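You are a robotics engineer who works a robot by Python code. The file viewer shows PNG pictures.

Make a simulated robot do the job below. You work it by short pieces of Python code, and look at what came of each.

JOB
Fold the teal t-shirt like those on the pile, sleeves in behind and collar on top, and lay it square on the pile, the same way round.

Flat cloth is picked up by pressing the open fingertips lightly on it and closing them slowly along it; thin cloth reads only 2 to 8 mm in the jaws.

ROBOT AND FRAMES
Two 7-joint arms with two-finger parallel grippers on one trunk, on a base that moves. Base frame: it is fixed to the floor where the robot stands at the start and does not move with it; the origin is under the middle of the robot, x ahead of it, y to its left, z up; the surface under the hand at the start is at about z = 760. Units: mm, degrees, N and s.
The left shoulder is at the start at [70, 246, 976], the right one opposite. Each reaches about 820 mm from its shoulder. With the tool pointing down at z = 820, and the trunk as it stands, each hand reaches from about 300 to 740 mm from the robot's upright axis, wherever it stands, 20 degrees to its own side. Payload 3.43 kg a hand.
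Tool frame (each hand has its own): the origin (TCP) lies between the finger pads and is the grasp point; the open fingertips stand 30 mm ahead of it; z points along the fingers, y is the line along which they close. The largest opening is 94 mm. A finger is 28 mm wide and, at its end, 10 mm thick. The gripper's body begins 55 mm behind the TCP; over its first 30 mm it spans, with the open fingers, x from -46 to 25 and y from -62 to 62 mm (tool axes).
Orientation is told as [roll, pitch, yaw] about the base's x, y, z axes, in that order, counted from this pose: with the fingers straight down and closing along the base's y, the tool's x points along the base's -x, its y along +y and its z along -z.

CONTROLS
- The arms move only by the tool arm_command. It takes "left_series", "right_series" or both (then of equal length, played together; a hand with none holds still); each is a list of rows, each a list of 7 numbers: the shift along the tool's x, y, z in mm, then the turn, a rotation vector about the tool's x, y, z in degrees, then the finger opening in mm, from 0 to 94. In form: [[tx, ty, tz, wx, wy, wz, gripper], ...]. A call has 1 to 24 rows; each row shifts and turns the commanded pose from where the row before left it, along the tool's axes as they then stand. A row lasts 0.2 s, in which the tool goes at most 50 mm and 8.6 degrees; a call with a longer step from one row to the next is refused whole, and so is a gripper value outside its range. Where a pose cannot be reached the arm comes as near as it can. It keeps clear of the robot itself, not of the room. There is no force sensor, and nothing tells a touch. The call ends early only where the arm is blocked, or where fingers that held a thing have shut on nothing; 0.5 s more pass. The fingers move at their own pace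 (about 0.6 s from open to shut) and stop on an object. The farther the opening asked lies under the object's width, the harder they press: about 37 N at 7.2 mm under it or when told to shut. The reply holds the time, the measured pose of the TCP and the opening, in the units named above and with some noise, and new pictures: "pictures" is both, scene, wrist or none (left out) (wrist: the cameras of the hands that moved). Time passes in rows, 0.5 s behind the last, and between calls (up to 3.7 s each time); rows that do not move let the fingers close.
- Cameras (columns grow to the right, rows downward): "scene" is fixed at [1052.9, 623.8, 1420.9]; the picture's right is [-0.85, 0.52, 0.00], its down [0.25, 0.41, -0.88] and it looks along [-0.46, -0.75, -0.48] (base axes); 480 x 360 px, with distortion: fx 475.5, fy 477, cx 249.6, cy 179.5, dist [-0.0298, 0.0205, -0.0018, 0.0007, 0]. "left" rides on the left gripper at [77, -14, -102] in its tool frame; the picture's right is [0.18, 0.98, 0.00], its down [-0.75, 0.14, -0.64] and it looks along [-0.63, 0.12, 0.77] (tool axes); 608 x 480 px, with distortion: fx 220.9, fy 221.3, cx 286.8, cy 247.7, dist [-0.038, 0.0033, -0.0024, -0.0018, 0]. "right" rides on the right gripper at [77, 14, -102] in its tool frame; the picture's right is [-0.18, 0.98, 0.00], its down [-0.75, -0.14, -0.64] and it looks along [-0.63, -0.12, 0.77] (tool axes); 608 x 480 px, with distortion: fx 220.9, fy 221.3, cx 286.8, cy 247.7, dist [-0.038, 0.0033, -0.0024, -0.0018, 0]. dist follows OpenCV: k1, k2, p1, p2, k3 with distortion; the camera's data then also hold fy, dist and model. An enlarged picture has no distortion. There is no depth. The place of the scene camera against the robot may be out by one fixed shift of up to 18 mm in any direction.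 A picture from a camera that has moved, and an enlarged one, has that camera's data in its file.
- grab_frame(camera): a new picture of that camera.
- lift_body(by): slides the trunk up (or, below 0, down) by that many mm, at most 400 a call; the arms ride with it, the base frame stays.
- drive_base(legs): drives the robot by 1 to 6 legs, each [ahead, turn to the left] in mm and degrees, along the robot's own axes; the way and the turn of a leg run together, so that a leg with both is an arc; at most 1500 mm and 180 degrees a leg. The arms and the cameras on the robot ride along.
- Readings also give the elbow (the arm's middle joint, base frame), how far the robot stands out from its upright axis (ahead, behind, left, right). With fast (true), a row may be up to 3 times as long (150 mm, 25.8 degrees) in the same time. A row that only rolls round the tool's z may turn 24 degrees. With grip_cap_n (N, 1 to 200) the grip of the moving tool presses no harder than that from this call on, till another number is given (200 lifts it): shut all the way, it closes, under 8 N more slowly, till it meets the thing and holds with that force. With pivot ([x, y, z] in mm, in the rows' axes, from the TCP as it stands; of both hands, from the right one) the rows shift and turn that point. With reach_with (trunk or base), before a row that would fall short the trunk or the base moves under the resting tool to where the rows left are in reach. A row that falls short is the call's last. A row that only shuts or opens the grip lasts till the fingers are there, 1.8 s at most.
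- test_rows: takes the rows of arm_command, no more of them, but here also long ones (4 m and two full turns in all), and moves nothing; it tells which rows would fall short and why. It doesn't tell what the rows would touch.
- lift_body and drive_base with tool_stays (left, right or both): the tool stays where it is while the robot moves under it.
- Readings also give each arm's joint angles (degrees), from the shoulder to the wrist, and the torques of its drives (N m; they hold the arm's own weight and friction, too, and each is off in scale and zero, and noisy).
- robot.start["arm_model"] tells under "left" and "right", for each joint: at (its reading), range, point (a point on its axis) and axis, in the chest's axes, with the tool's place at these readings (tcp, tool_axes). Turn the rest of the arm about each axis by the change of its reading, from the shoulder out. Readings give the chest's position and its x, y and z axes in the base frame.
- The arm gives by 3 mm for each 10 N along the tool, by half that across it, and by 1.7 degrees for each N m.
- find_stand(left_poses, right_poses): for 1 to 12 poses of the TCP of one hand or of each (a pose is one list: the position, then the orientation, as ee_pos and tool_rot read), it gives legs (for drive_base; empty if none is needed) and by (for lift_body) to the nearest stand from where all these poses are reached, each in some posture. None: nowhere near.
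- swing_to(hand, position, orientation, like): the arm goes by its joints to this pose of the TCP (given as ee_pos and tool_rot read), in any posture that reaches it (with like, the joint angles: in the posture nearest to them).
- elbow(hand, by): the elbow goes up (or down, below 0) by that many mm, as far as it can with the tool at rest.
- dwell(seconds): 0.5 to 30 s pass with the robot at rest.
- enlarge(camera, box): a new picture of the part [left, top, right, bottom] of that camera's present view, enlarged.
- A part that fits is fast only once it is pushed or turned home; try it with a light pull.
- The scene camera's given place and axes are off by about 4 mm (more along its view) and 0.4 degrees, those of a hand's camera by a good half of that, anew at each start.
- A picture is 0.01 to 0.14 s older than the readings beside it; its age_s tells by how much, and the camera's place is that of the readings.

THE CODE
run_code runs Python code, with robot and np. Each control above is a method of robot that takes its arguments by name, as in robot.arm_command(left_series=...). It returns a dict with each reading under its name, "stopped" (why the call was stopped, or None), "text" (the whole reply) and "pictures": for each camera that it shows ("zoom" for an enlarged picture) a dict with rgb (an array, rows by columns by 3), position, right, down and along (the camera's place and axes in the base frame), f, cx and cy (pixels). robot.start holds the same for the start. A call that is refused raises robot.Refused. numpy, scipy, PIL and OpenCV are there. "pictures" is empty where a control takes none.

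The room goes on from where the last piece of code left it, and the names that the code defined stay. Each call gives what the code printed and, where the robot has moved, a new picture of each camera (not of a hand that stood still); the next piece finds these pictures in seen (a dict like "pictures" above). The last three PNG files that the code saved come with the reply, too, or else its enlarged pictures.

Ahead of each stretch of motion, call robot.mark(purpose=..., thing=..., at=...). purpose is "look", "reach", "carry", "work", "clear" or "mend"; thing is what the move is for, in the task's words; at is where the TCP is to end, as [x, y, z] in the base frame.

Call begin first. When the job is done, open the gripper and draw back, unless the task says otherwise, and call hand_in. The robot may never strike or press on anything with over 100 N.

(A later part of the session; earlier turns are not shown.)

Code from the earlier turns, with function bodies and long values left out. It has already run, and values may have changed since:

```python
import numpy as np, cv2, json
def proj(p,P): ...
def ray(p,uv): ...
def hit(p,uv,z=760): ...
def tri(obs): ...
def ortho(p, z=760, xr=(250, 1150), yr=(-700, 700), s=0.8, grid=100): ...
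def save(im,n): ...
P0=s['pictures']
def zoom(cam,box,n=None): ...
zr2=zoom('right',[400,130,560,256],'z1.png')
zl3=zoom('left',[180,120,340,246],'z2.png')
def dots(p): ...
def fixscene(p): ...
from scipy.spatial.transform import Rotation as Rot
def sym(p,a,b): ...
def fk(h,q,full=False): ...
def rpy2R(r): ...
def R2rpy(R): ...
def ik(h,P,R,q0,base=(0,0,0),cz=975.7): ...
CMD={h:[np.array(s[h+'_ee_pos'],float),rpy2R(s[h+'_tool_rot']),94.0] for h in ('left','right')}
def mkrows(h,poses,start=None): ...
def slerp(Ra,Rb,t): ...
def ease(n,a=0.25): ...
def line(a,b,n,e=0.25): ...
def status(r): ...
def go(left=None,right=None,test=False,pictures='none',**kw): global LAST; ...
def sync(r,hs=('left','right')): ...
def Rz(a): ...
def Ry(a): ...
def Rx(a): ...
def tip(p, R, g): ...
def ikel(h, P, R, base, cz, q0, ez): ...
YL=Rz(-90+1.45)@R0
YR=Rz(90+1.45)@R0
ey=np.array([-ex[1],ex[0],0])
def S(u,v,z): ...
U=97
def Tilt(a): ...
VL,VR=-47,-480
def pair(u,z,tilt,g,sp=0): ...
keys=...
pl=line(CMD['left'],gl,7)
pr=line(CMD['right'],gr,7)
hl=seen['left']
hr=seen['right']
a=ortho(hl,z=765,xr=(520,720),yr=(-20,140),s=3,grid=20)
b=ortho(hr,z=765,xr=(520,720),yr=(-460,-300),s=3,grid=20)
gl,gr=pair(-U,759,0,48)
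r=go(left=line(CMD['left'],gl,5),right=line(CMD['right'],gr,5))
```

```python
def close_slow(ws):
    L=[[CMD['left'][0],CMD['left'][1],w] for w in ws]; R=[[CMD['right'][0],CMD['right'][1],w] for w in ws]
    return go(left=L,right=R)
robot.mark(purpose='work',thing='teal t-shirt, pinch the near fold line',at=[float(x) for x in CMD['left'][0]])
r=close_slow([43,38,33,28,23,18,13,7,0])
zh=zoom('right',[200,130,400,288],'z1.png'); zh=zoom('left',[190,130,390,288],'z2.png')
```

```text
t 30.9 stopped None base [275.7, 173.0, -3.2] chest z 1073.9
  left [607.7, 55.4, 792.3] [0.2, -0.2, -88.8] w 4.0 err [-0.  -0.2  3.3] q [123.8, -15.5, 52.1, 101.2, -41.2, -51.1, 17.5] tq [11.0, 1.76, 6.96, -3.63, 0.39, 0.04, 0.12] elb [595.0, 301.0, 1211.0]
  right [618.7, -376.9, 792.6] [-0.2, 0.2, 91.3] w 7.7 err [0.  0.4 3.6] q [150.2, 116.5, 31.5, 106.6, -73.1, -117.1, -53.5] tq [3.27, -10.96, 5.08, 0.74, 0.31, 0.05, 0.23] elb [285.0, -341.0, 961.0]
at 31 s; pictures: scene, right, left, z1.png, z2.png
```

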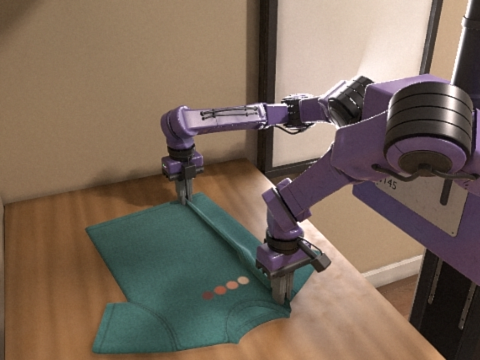

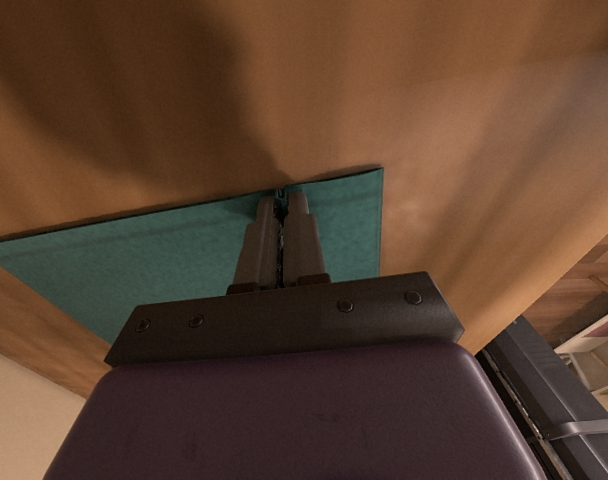

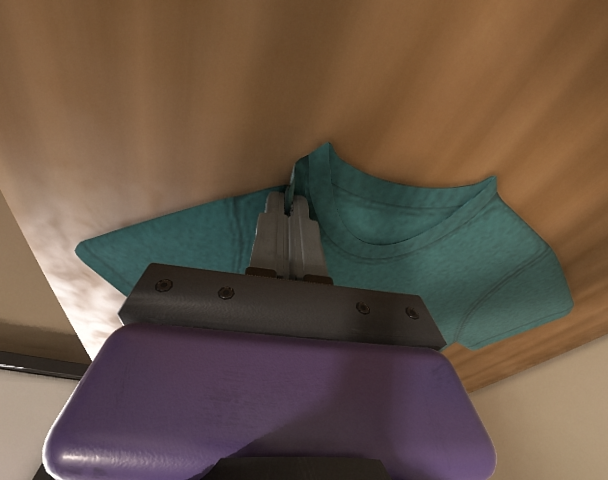

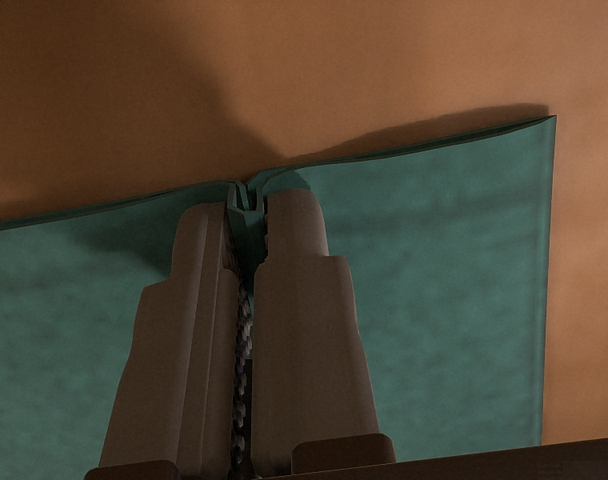

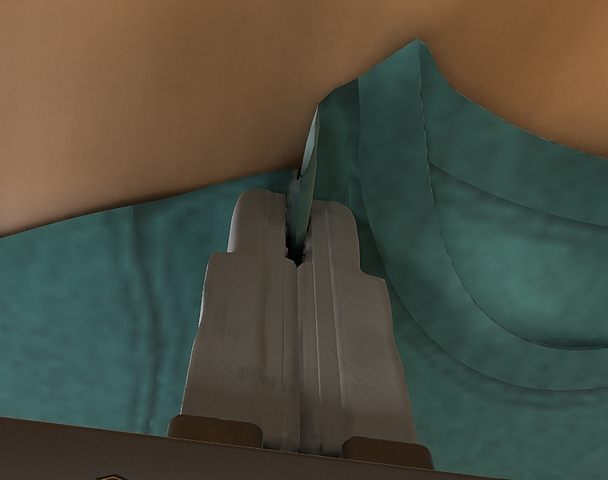

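```python
def path(pts,n,e=0.2):
    pts=np.array(pts,float); d=np.r_[0,np.cumsum(np.linalg.norm(np.diff(pts[:,:2],axis=0),axis=1))]
    t=ease(n,e)*d[-1]
    return np.stack([np.interp(t,d,pts[:,i]) for i in range(pts.shape[1])],1)
def run_pair(pp,test=False):
    ps=[pair(u,z,t,g,sp) for u,z,t,g,sp in pp]
    return go(left=[p[0] for p in ps],right=[p[1] for p in ps],test=test)
pp=path([(-U,759,0,0,0),(-U+8,780,0,0,1),(-U+180,952,0,0,2)],16)
robot.mark(purpose='work',thing='teal t-shirt, fold the near side and sleeve behind',at=[float(x) for x in pair(-U+180,952,0,0)[0][0]])
r=run_pair(pp)
```

```text
t 34.7 stopped None base [275.7, 173.0, -3.2] chest z 1075.2
  left [787.7, 62.3, 981.3] [0.0, -0.1, -88.7] w 4.0 err [ 0.1  0.2 -0.7] q [124.0, -6.9, 58.5, 65.2, -15.8, -92.8, -0.8] tq [18.1, 1.95, 8.81, -6.91, 0.23, -0.3, 0.11] elb [605.0, 340.0, 1221.0]
  right [798.4, -374.3, 981.7] [-0.1, 0.1, 91.4] w 3.5 err [-0.3  0.4 -0.3] q [134.4, 55.2, 34.5, 65.6, -29.4, -103.4, -64.9] tq [15.81, -9.38, 6.44, -4.54, -0.06, 0.05, 0.29] elb [468.0, -314.0, 1183.0]
at 35 s; pictures: scene, right, left
```

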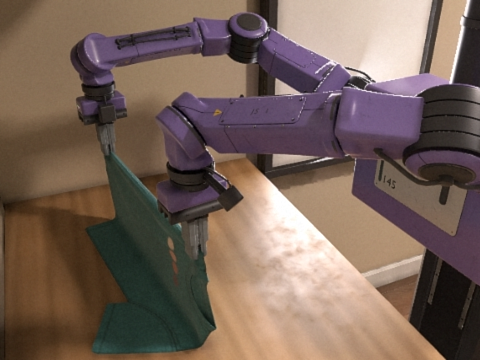

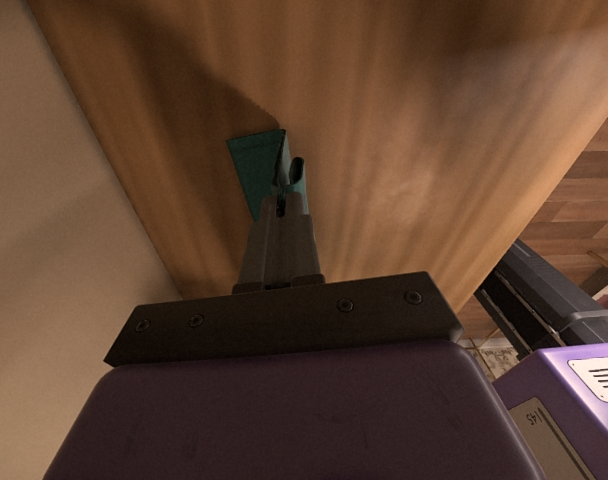

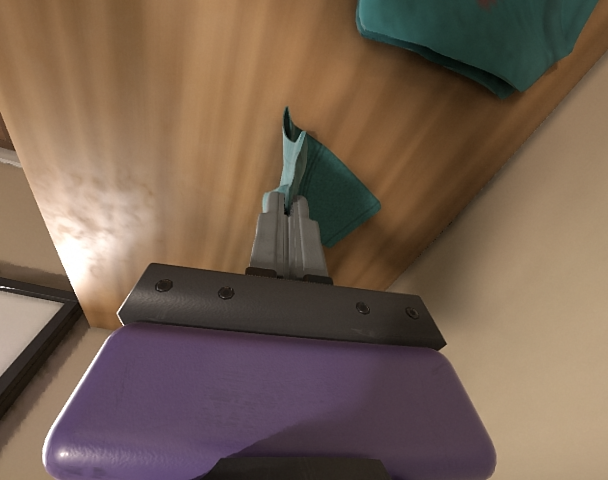

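```python
a=zoom('scene',[70,140,270,360],'z1.png'); b=zoom('left',[230,90,390,260],'z2.png'); c=zoom('right',[210,110,350,230],'z3.png')
```

```text
at 35 s; pictures: z1.png, z2.png, z3.png
```

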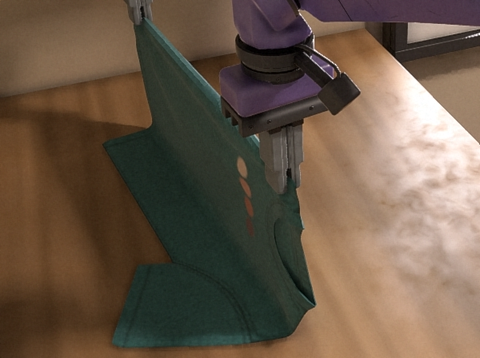

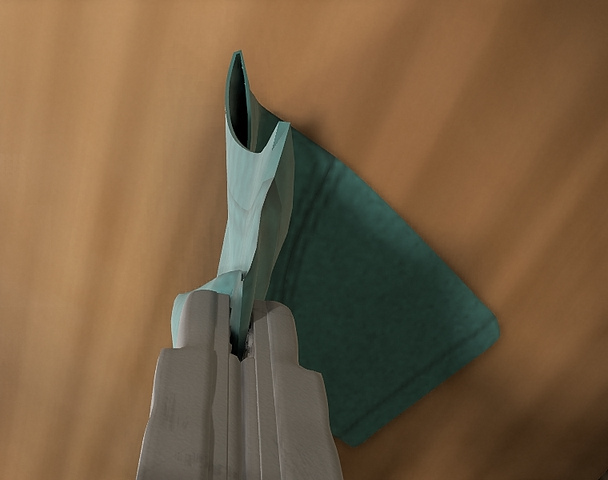

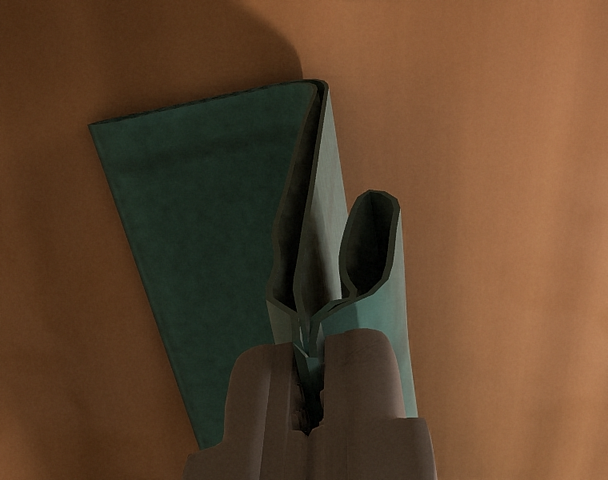

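```python
pp=path([(83,952,0,0,2),(55,935,-4,0,2),(-35,835,-18,0,2),(-105,773,-27,0,2)],20,0.15)
t=run_pair(pp,test=True)
if 'every row' in t['text']:
    robot.mark(purpose='work',thing='teal t-shirt, fold the near side and sleeve behind',at=[float(x) for x in pair(-105,773,-27,0)[0][0]])
    r=run_pair(pp)
    a=zoom('scene',[70,170,340,360],'z1.png'); b=zoom('left',[170,90,470,330],'z2.png'); c=zoom('right',[130,110,400,320],'z3.png')
```

```text
every row is in reach
t 40.2 stopped None base [275.7, 173.0, -3.2] chest z 1074.2
  left [585.9, 57.4, 799.6] [26.9, -0.3, -88.5] w 3.7 err [-0.2  0.4 -0.1] q [107.7, -12.2, 65.0, 112.7, -80.7, -88.4, 69.6] tq [11.97, 1.21, 11.34, -2.47, 0.04, -0.51, 0.14] elb [627.0, 311.0, 1147.0]
  right [597.0, -379.6, 799.3] [-27.0, 0.0, 91.6] w 3.5 err [-0.1  0.2 -0.4] q [133.3, 137.4, 51.5, 119.9, -87.0, -87.8, -79.0] tq [0.91, -10.06, 7.8, 2.77, 0.28, 0.51, 0.2] elb [193.0, -283.0, 925.0]
at 40 s; pictures: scene, right, left, z1.png, z2.png, z3.png
```

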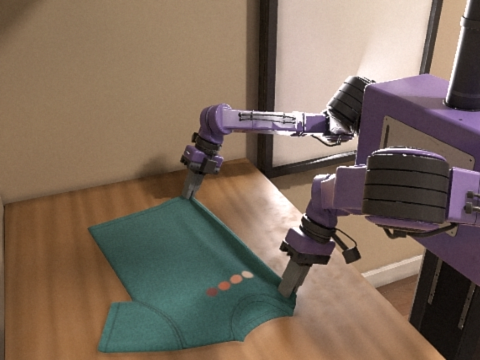

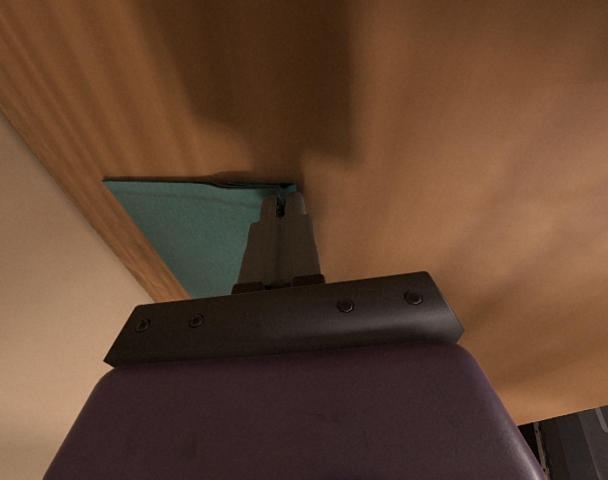

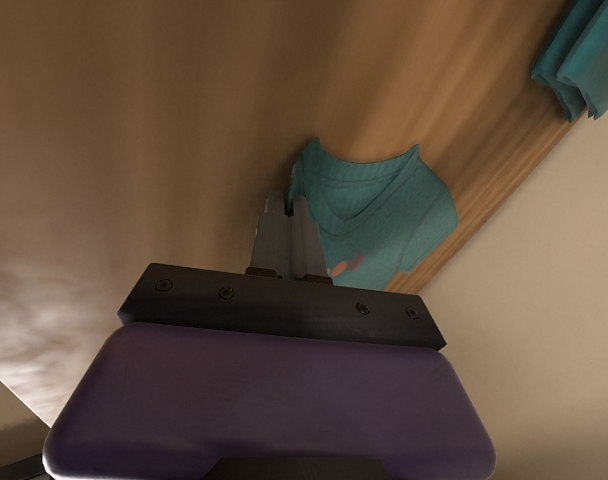

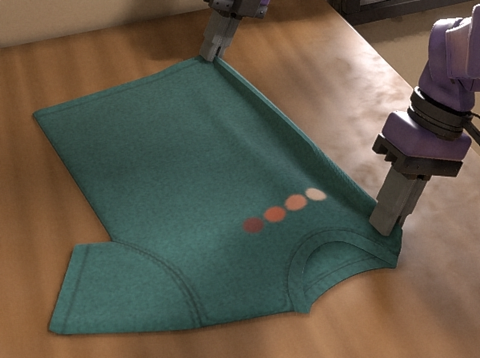

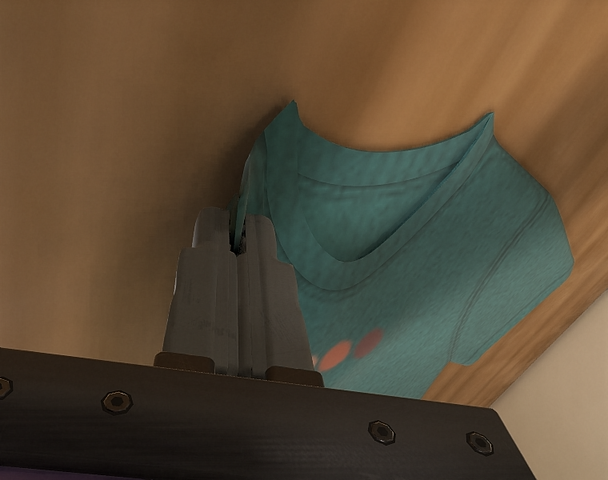

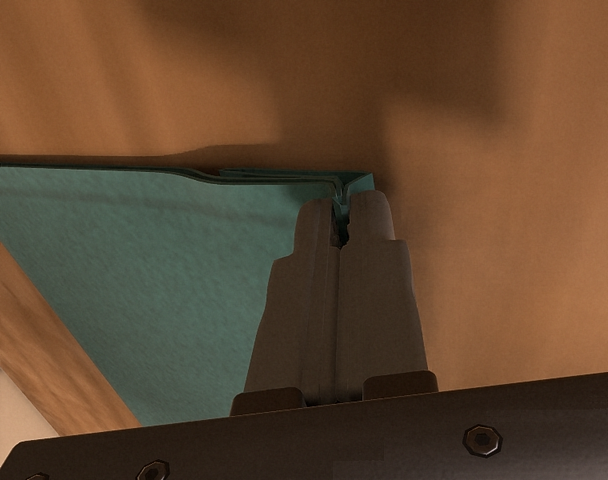

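```python
robot.mark(purpose='clear',thing='teal t-shirt',at=[float(x) for x in pair(-132,822,-18,0)[0][0]])
pp=[(-105.5,775,-27,12,2),(-107,777,-27,22,2),(-112,780,-27,26,2),(-120,784,-27,26,2),(-129,790,-26,26,2),(-135,803,-23,30,1),(-132,822,-18,36,0)]
pp2=list(path([(-132,822,-18,36,0),(-100,845,-12,42,0),(0,850,-3,48,0),(55,830,0,48,0),(68,805,0,48,0)],9,0.2))
t=run_pair(pp+pp2,test=True)
if 'every row' in t['text']:
    r=run_pair(pp)
    robot.mark(purpose='reach',thing='teal t-shirt, far fold line',at=[float(x) for x in pair(68,760,0,0)[0][0]])
    r=run_pair(pp2)
```

```text
every row is in reach
t 42.1 stopped None base [275.7, 173.0, -3.2] chest z 1074.2
  left [562.8, 54.3, 850.6] [18.0, 0.0, -88.6] w 35.9 err [-0.7 -0.1  0.1] q [110.5, -7.1, 73.8, 114.5, -67.4, -89.5, 62.5] tq [12.33, 1.52, 12.16, -3.78, 0.03, -0.37, 0.08] elb [629.0, 334.9, 1166.0]
  right [573.8, -379.3, 850.0] [-18.1, 0.0, 91.4] w 35.4 err [-0.6 -0.9 -0.5] q [117.1, 128.0, 67.0, 122.6, -73.0, -95.7, -69.0] tq [0.92, -7.96, 8.02, 0.79, 0.33, 0.28, 0.22] elb [188.0, -315.0, 993.0]
t 44.4 stopped None base [275.7, 173.0, -3.2] chest z 1075.4
  left [772.3, 60.1, 834.8] [0.0, -0.1, -88.8] w 48.8 err [-0.4  0.4 -0.2] q [91.8, 0.3, 79.1, 71.4, -55.7, -96.1, 14.1] tq [19.1, -1.05, 12.77, -2.46, 0.18, 0.09, 0.1] elb [652.0, 370.0, 1079.0]
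  right [783.1, -372.5, 834.9] [0.0, 0.0, 91.5] w 48.4 err [-0.5  0.6 -0.1] q [103.7, 67.5, 62.3, 73.0, -52.9, -92.2, -64.1] tq [14.37, -4.0, 7.79, -2.23, 0.16, 0.07, 0.22] elb [456.0, -342.0, 1094.0]
at 44 s; pictures: scene, right, left
```

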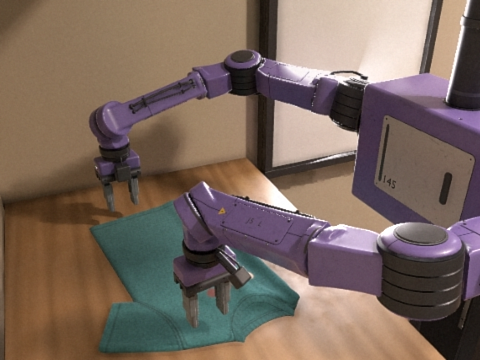

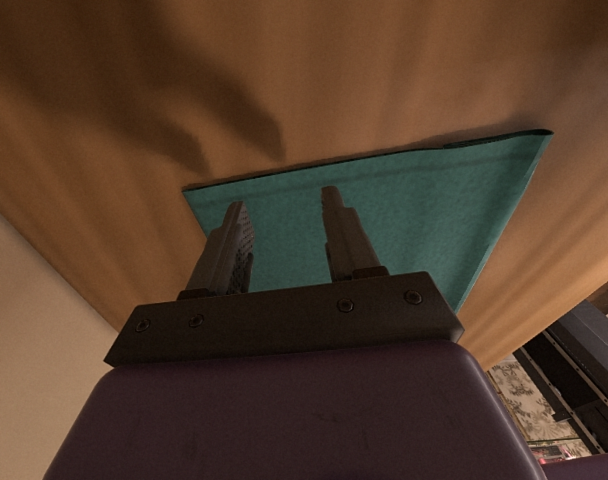

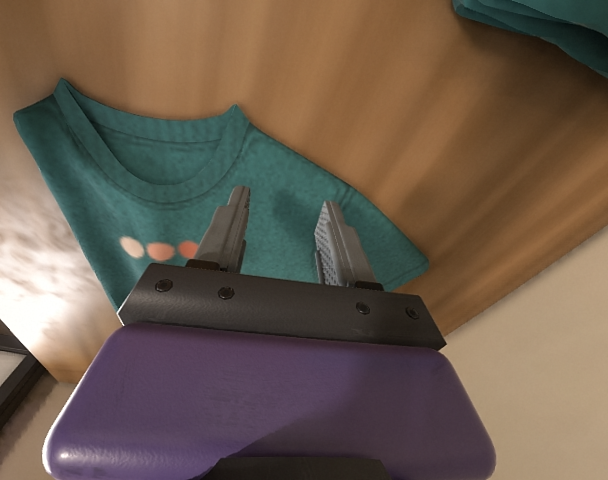

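```python
def tops(z=767,xr=(520,1000),yr=(-440,140),s=1.7,names=('a.png','b.png','c.png')):
    out={}
    for k,n in zip(('left','right','scene'),names):
        p=robot.grab_frame(camera=k)['pictures'][k]
        if k=='scene': p=fixscene(p)
        out[k]=p
        save(ortho(p,z=z,xr=xr,yr=yr,s=s,grid=50),n)
    return out
T1=tops()
```

```text
at 44 s; pictures: a.png, b.png, c.png
```

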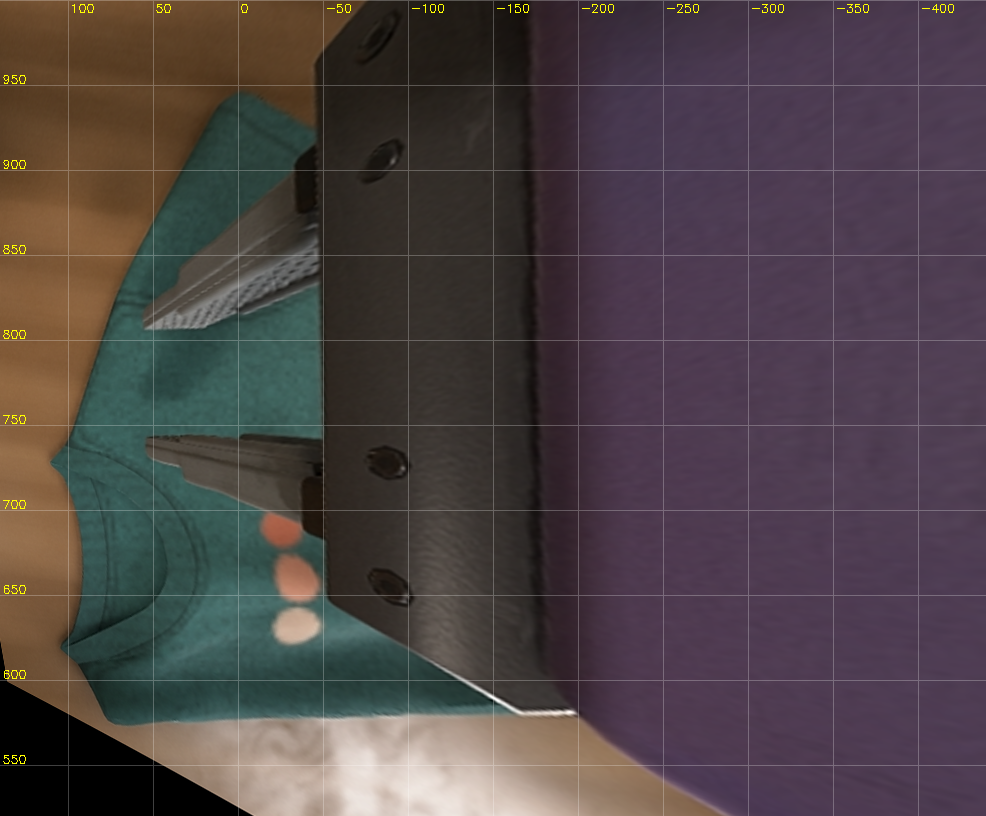

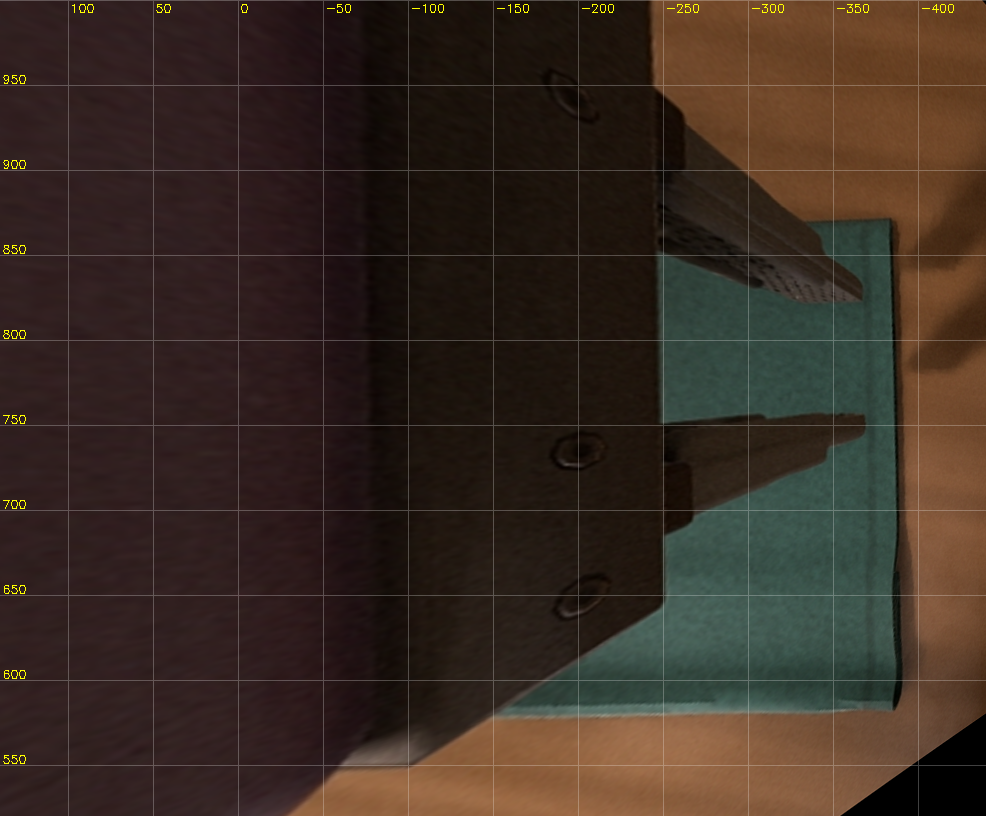

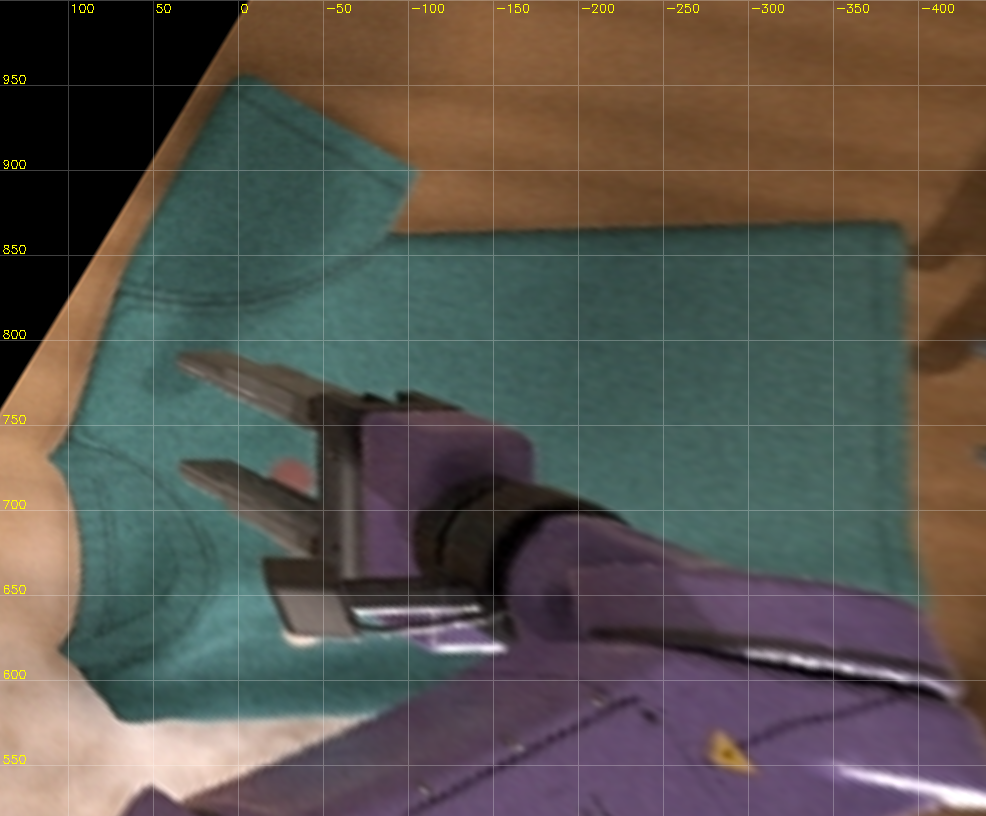

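```python
VL,VR=-43,-476
U2=65.5
print(S(U2,VL,0),S(U2,VR,0))
plan=[(U2,759,0,48,0),(U2-21,759,0,0,0),(U2-21-172,935,0,0,2),(U2-19,773,27,0,2)]
t=run_pair(plan,test=True)
pp=path([(68,805,0,48,0),(U2,780,0,48,0),(U2,759.3,0,48,0)],6,0.3)
r=run_pair(pp)
robot.mark(purpose='work',thing='teal t-shirt, pinch the far fold line',at=[float(x) for x in pair(U2-21,759.3,0,0)[0][0]])
ws=[43,38,33,28,23,18,13,8,0]
pp=[(U2-(48-max(w,5))/2,759.3,0,w,0) for w in ws]+[(U2-21.5,759.3,0,0,0)]
r=run_pair(pp)
zh=zoom('right',[200,130,400,288],'z1.png'); zh=zoom('left',[190,130,390,288],'z2.png')
```

```text
[770.06712275  63.67121864   0.        ] [ 781.0240028  -369.19012958    0.        ]
every row is in reach
t 46.2 stopped None base [275.7, 173.0, -3.2] chest z 1078.1
  left [769.4, 63.9, 792.4] [0.1, -0.3, -88.8] w 47.7 err [-0.7  0.2  3.1] q [86.8, 0.2, 77.5, 70.5, -61.5, -91.8, 12.4] tq [15.77, -1.18, 9.24, -1.74, 0.23, -0.03, 0.17] elb [651.0, 369.0, 1056.0]
  right [780.6, -368.9, 792.7] [-0.4, 0.2, 91.5] w 47.3 err [-0.4  0.3  3.4] q [99.0, 66.1, 60.5, 72.1, -55.6, -83.8, -67.2] tq [11.33, -2.71, 5.13, -1.39, 0.45, -0.02, 0.29] elb [463.0, -340.0, 1086.0]
t 48.4 stopped None base [275.7, 173.0, -3.2] chest z 1077.9
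  left [748.9, 63.6, 792.5] [0.3, -0.4, -88.7] w 7.3 err [0.3 0.5 3.2] q [88.2, 1.5, 76.1, 76.2, -61.9, -90.2, 16.1] tq [14.27, -1.37, 8.77, -0.78, 1.03, 0.18, 0.15] elb [652.0, 376.0, 1062.0]
  right [760.0, -369.2, 792.8] [-0.4, -0.1, 91.7] w 4.2 err [0.5 0.5 3.5] q [101.0, 70.8, 59.5, 78.0, -57.6, -84.0, -65.9] tq [10.82, -2.5, 5.36, -1.81, 0.23, -0.38, 0.25] elb [441.0, -349.0, 1086.0]
at 49 s; pictures: scene, right, left, z1.png, z2.png
```

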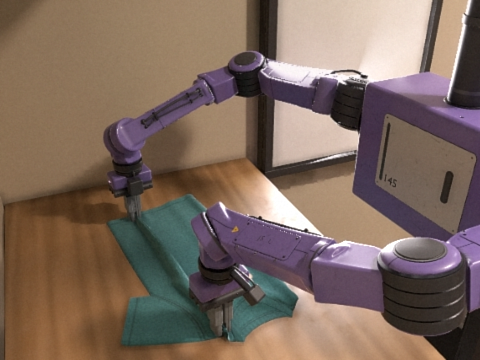

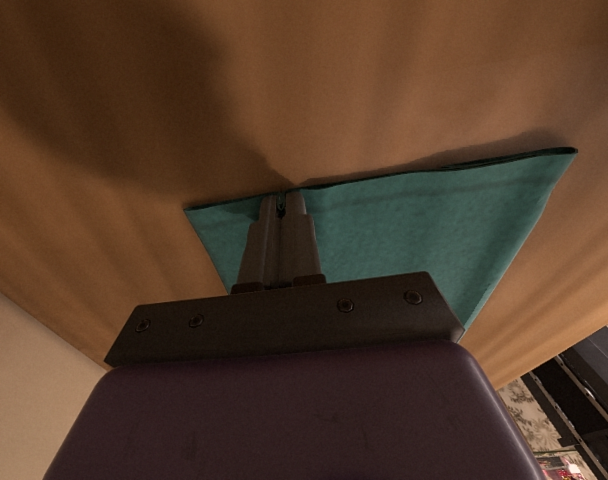

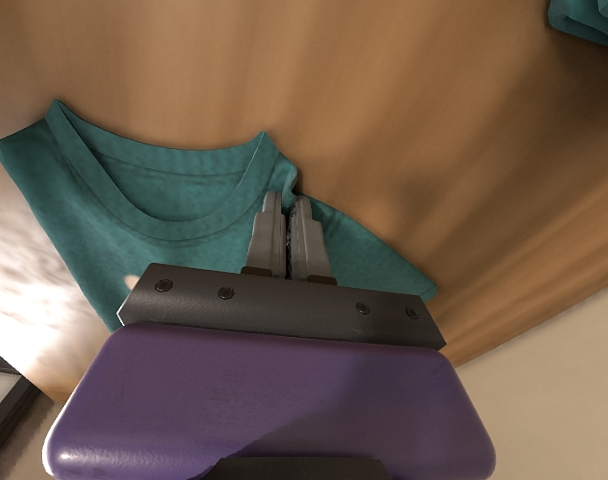

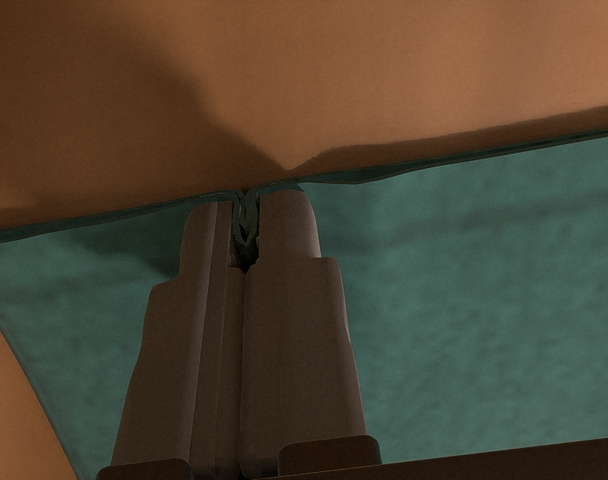

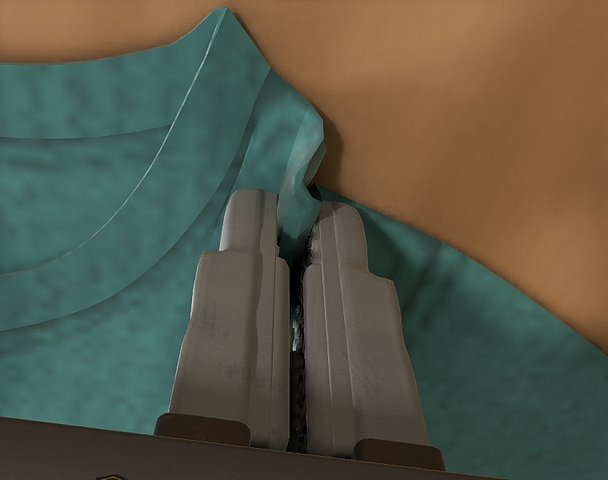

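```python
u0=U2-21.5
pp=path([(u0,759.3,0,0,0),(u0-12,778,0,0,1),(u0-172,934,0,0,2)],16)
robot.mark(purpose='work',thing='teal t-shirt, fold the far side and sleeve behind',at=[float(x) for x in pair(u0-172,934,0,0)[0][0]])
r=run_pair(pp)
a=zoom('scene',[130,130,330,340],'z1.png'); b=zoom('left',[210,80,410,260],'z2.png'); c=zoom('right',[180,100,350,240],'z3.png')
```

```text
t 52.2 stopped None base [275.7, 173.0, -3.2] chest z 1075.0
  left [576.2, 61.4, 963.7] [-0.1, -0.1, -88.7] w 3.7 err [-0.4  0.6 -0.3] q [113.6, 4.4, 86.7, 107.5, -37.8, -98.2, 45.4] tq [14.08, 1.56, 13.03, -4.12, 0.4, -0.03, 0.09] elb [631.0, 391.0, 1190.0]
  right [587.6, -376.2, 963.4] [-0.1, -0.2, 91.7] w 4.2 err [-0.  -0.1 -0.6] q [117.3, 107.3, 81.3, 112.4, -36.4, -140.2, -35.2] tq [4.51, -7.83, 8.41, -1.09, 0.14, -0.21, 0.29] elb [270.0, -360.0, 1045.0]
at 53 s; pictures: scene, right, left, z1.png, z2.png, z3.png
```

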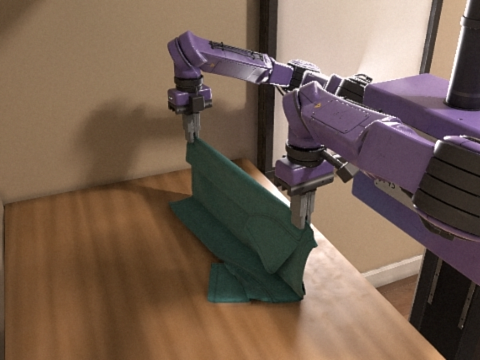

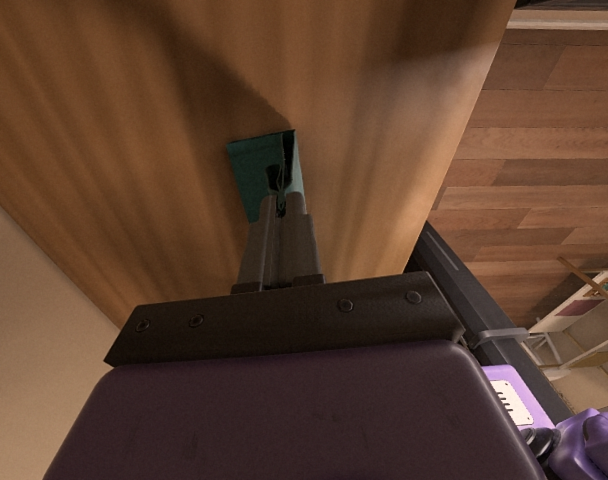

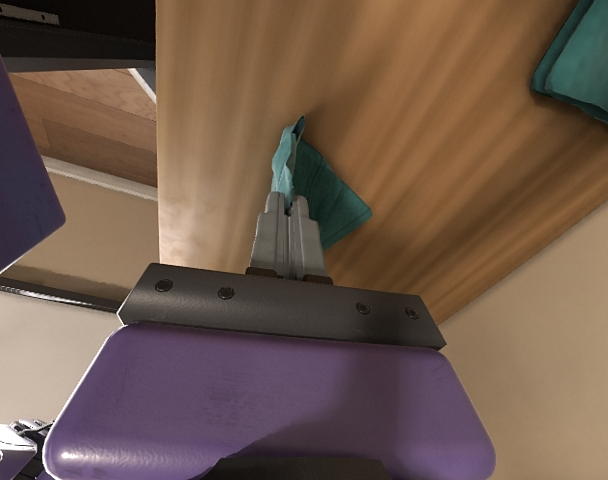

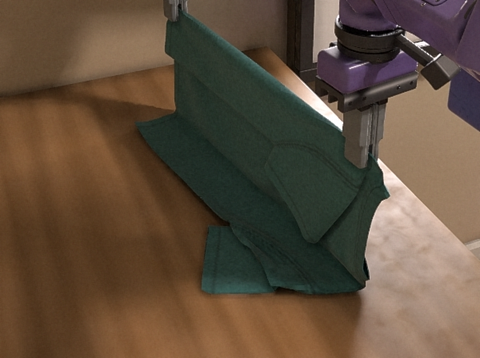

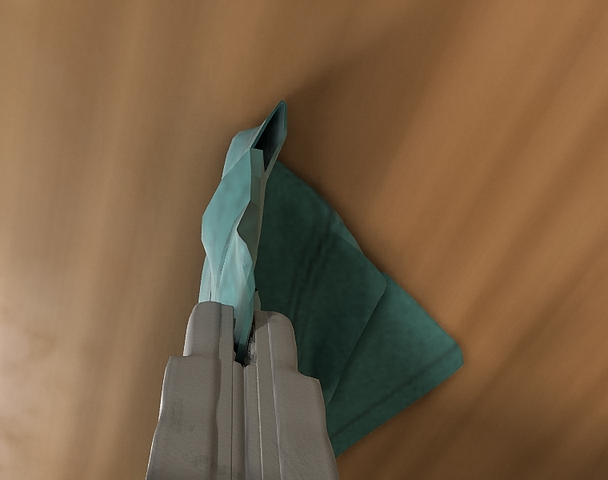

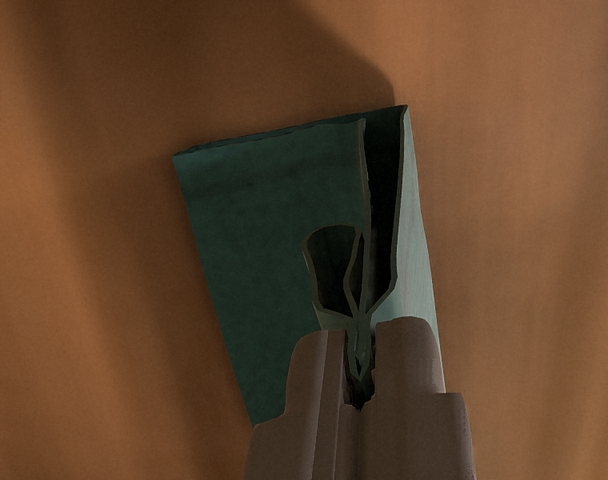

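```python
af=fixscene(a)
a2=fixscene(zoom('scene',[195,215,325,312],'z1.png'))
print('sleeve1 tip',tri([(b,(463,362)),(af,(203,292))]), hit(b,(463,362),763))
print('pleat',tri([(b,(386,285)),(af,(277,287))]))
print('sleeve2 tip'); 
d=ray(af,(310,243));o=af['position']
for x in (575,585,595): print((o+d*(x-o[0])/d[0]).round(0))
print('hem: flap end',hit(c,(174,156),763).round(0),'corner',hit(c,(406,105),763).round(0),hit(c,(362,120),767).round(0))
save(ortho(a2,z=765,xr=(540,800),yr=(-160,120),s=2.6,grid=20),'z2.png')
```

```text
sleeve1 tip (array([734.52864127, -16.97124978, 760.24514365]), [array([0.1, 0.9]), array([0.3, 0.3])]) [732.59825531 -15.00459694 763.        ]
pleat (array([663.91025304,  27.58597619, 771.3429728 ]), [array([-1. , -4.3]), array([-1.6, -1.3])])
sleeve2 tip
[575. -33. 753.]
[585. -19. 767.]
[595.  -4. 782.]
hem: flap end [ 666. -386.  763.] corner [ 576. -390.  763.] [ 593. -388.  767.]
at 53 s; pictures: z1.png, z2.png
```

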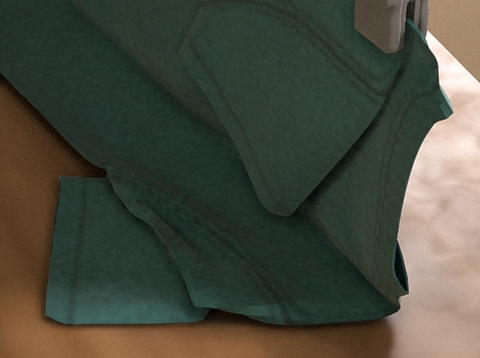

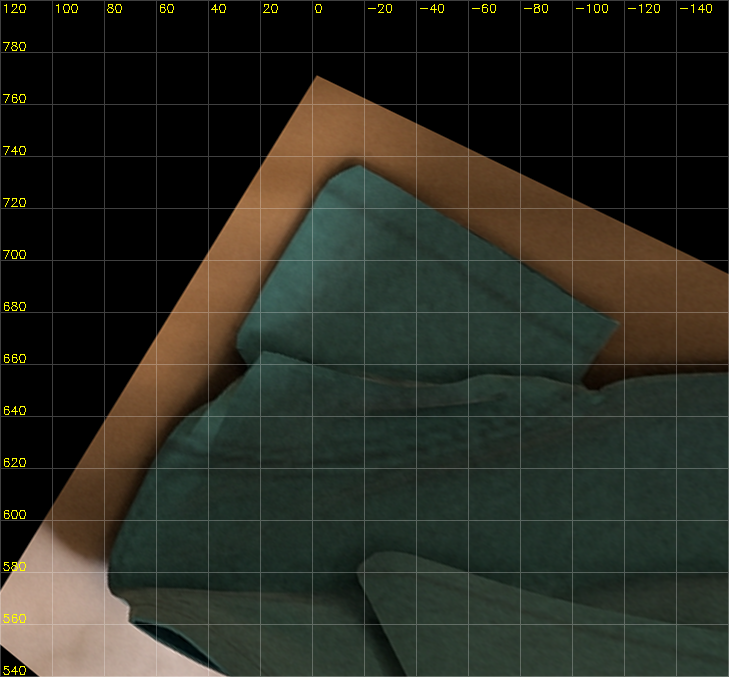

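```python
ub=u0-172
pp=path([(ub,934,0,0,2),(ub+28,910,3,0,2),(ub+84,860,11,0,2),(ub+139,810,20,0,2),(ub+177,774,27,0,2)],22,0.15)
t=run_pair(pp,test=True)
if 'every row' in t['text']:
    robot.mark(purpose='work',thing='teal t-shirt, fold the far side and sleeve behind',at=[float(x) for x in pair(ub+177,774,27,0)[0][0]])
    r=run_pair(pp)
    a=zoom('scene',[90,170,340,360],'z1.png'); b=zoom('left',[60,90,360,330],'z2.png'); c=zoom('right',[230,90,560,350],'z3.png')
```

```text
every row is in reach
t 57.7 stopped None base [275.7, 173.0, -3.2] chest z 1075.4
  left [766.7, 65.7, 800.0] [-27.1, -0.1, -88.6] w 3.7 err [-0.4  0.1 -0.7] q [82.3, -10.7, 80.1, 39.2, -27.3, -116.3, 2.6] tq [20.45, -2.24, 9.04, -2.13, 0.59, -0.2, 0.11] elb [635.0, 316.0, 1033.0]
  right [777.6, -371.4, 800.2] [26.7, 0.1, 91.6] w 4.2 err [-0.6 -0.1 -0.5] q [89.1, 43.3, 62.3, 37.1, -31.5, -122.3, -61.7] tq [18.23, -1.12, 3.68, -3.66, -0.13, -0.37, 0.22] elb [554.0, -270.0, 1058.0]
at 58 s; pictures: scene, right, left, z1.png, z2.png, z3.png
```

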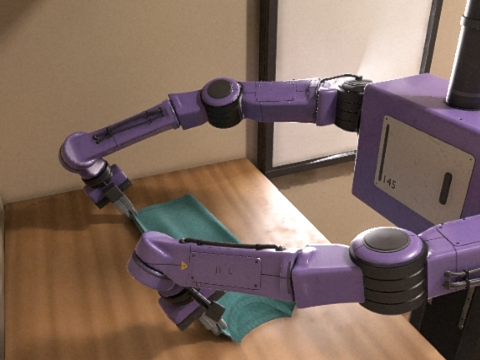

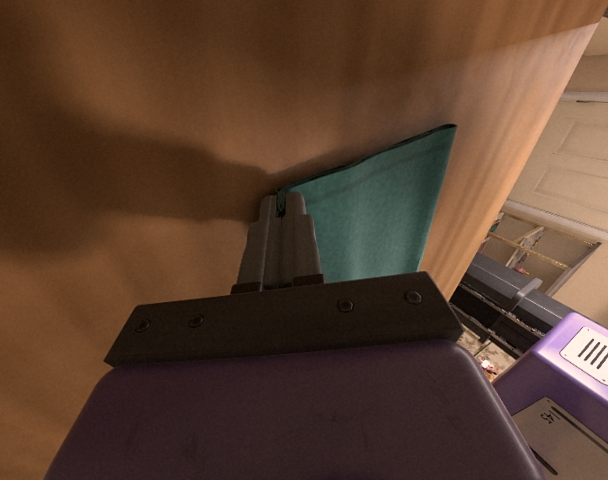

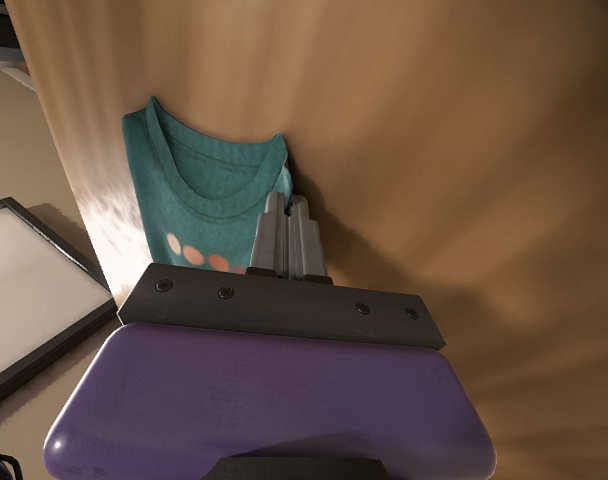

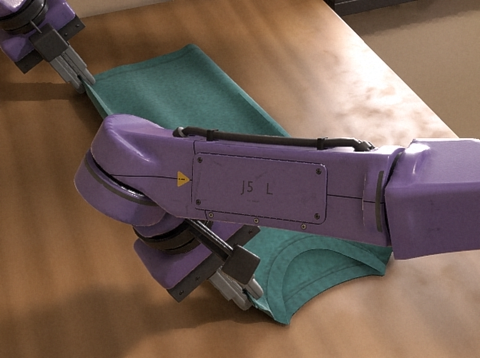

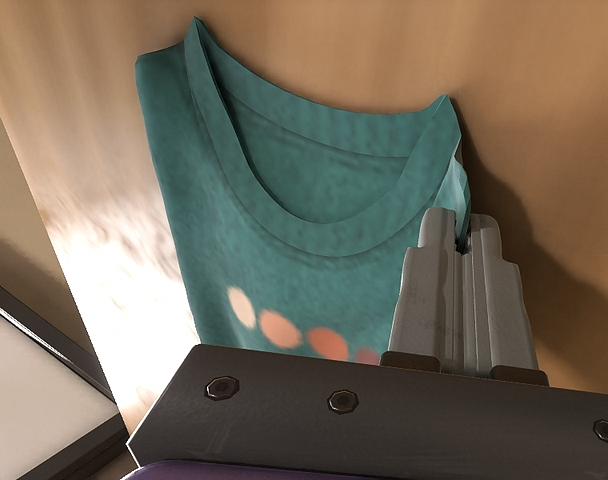

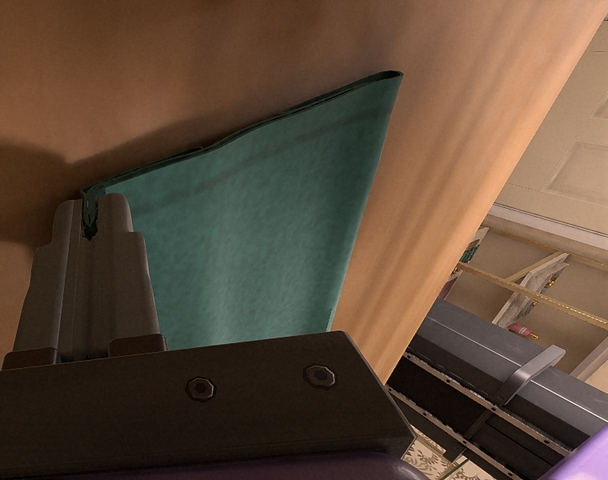

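```python
ue=ub+177
pp=[(ue+0.5,776,27,12,2),(ue+2,778,27,22,2),(ue+7,781,26,26,2),(ue+15,785,24,26,2),(ue+24,791,21,26,2),(ue+30,805,16,30,1),(ue+28,830,9,36,0),(ue+18,858,3,42,0),(ue+10,872,0,48,0)]
t=run_pair(pp,test=True)
if 'every row' in t['text']:
    robot.mark(purpose='clear',thing='teal t-shirt',at=[float(x) for x in pair(ue+10,872,0,0)[0][0]])
    r=run_pair(pp)
    T2=tops(z=770,xr=(520,860))
```

```text
every row is in reach
t 60.4 stopped None base [275.7, 173.0, -3.2] chest z 1074.4
  left [763.3, 64.1, 901.0] [-0.1, -0.1, -88.5] w 47.7 err [-0.3  0.6 -1. ] q [100.4, 2.1, 80.1, 75.4, -46.3, -100.6, 17.6] tq [18.72, 0.15, 13.47, -3.03, 0.2, -0.01, 0.12] elb [649.0, 379.0, 1122.0]
  right [774.4, -369.5, 901.9] [0.0, 0.1, 91.6] w 48.4 err [-0.1 -0.1 -0.1] q [109.0, 70.8, 68.0, 77.0, -49.7, -105.9, -56.5] tq [14.4, -6.14, 8.18, -2.14, 0.31, -0.08, 0.28] elb [439.0, -348.0, 1103.0]
at 60 s; pictures: scene, right, left, a.png, b.png, c.png
```

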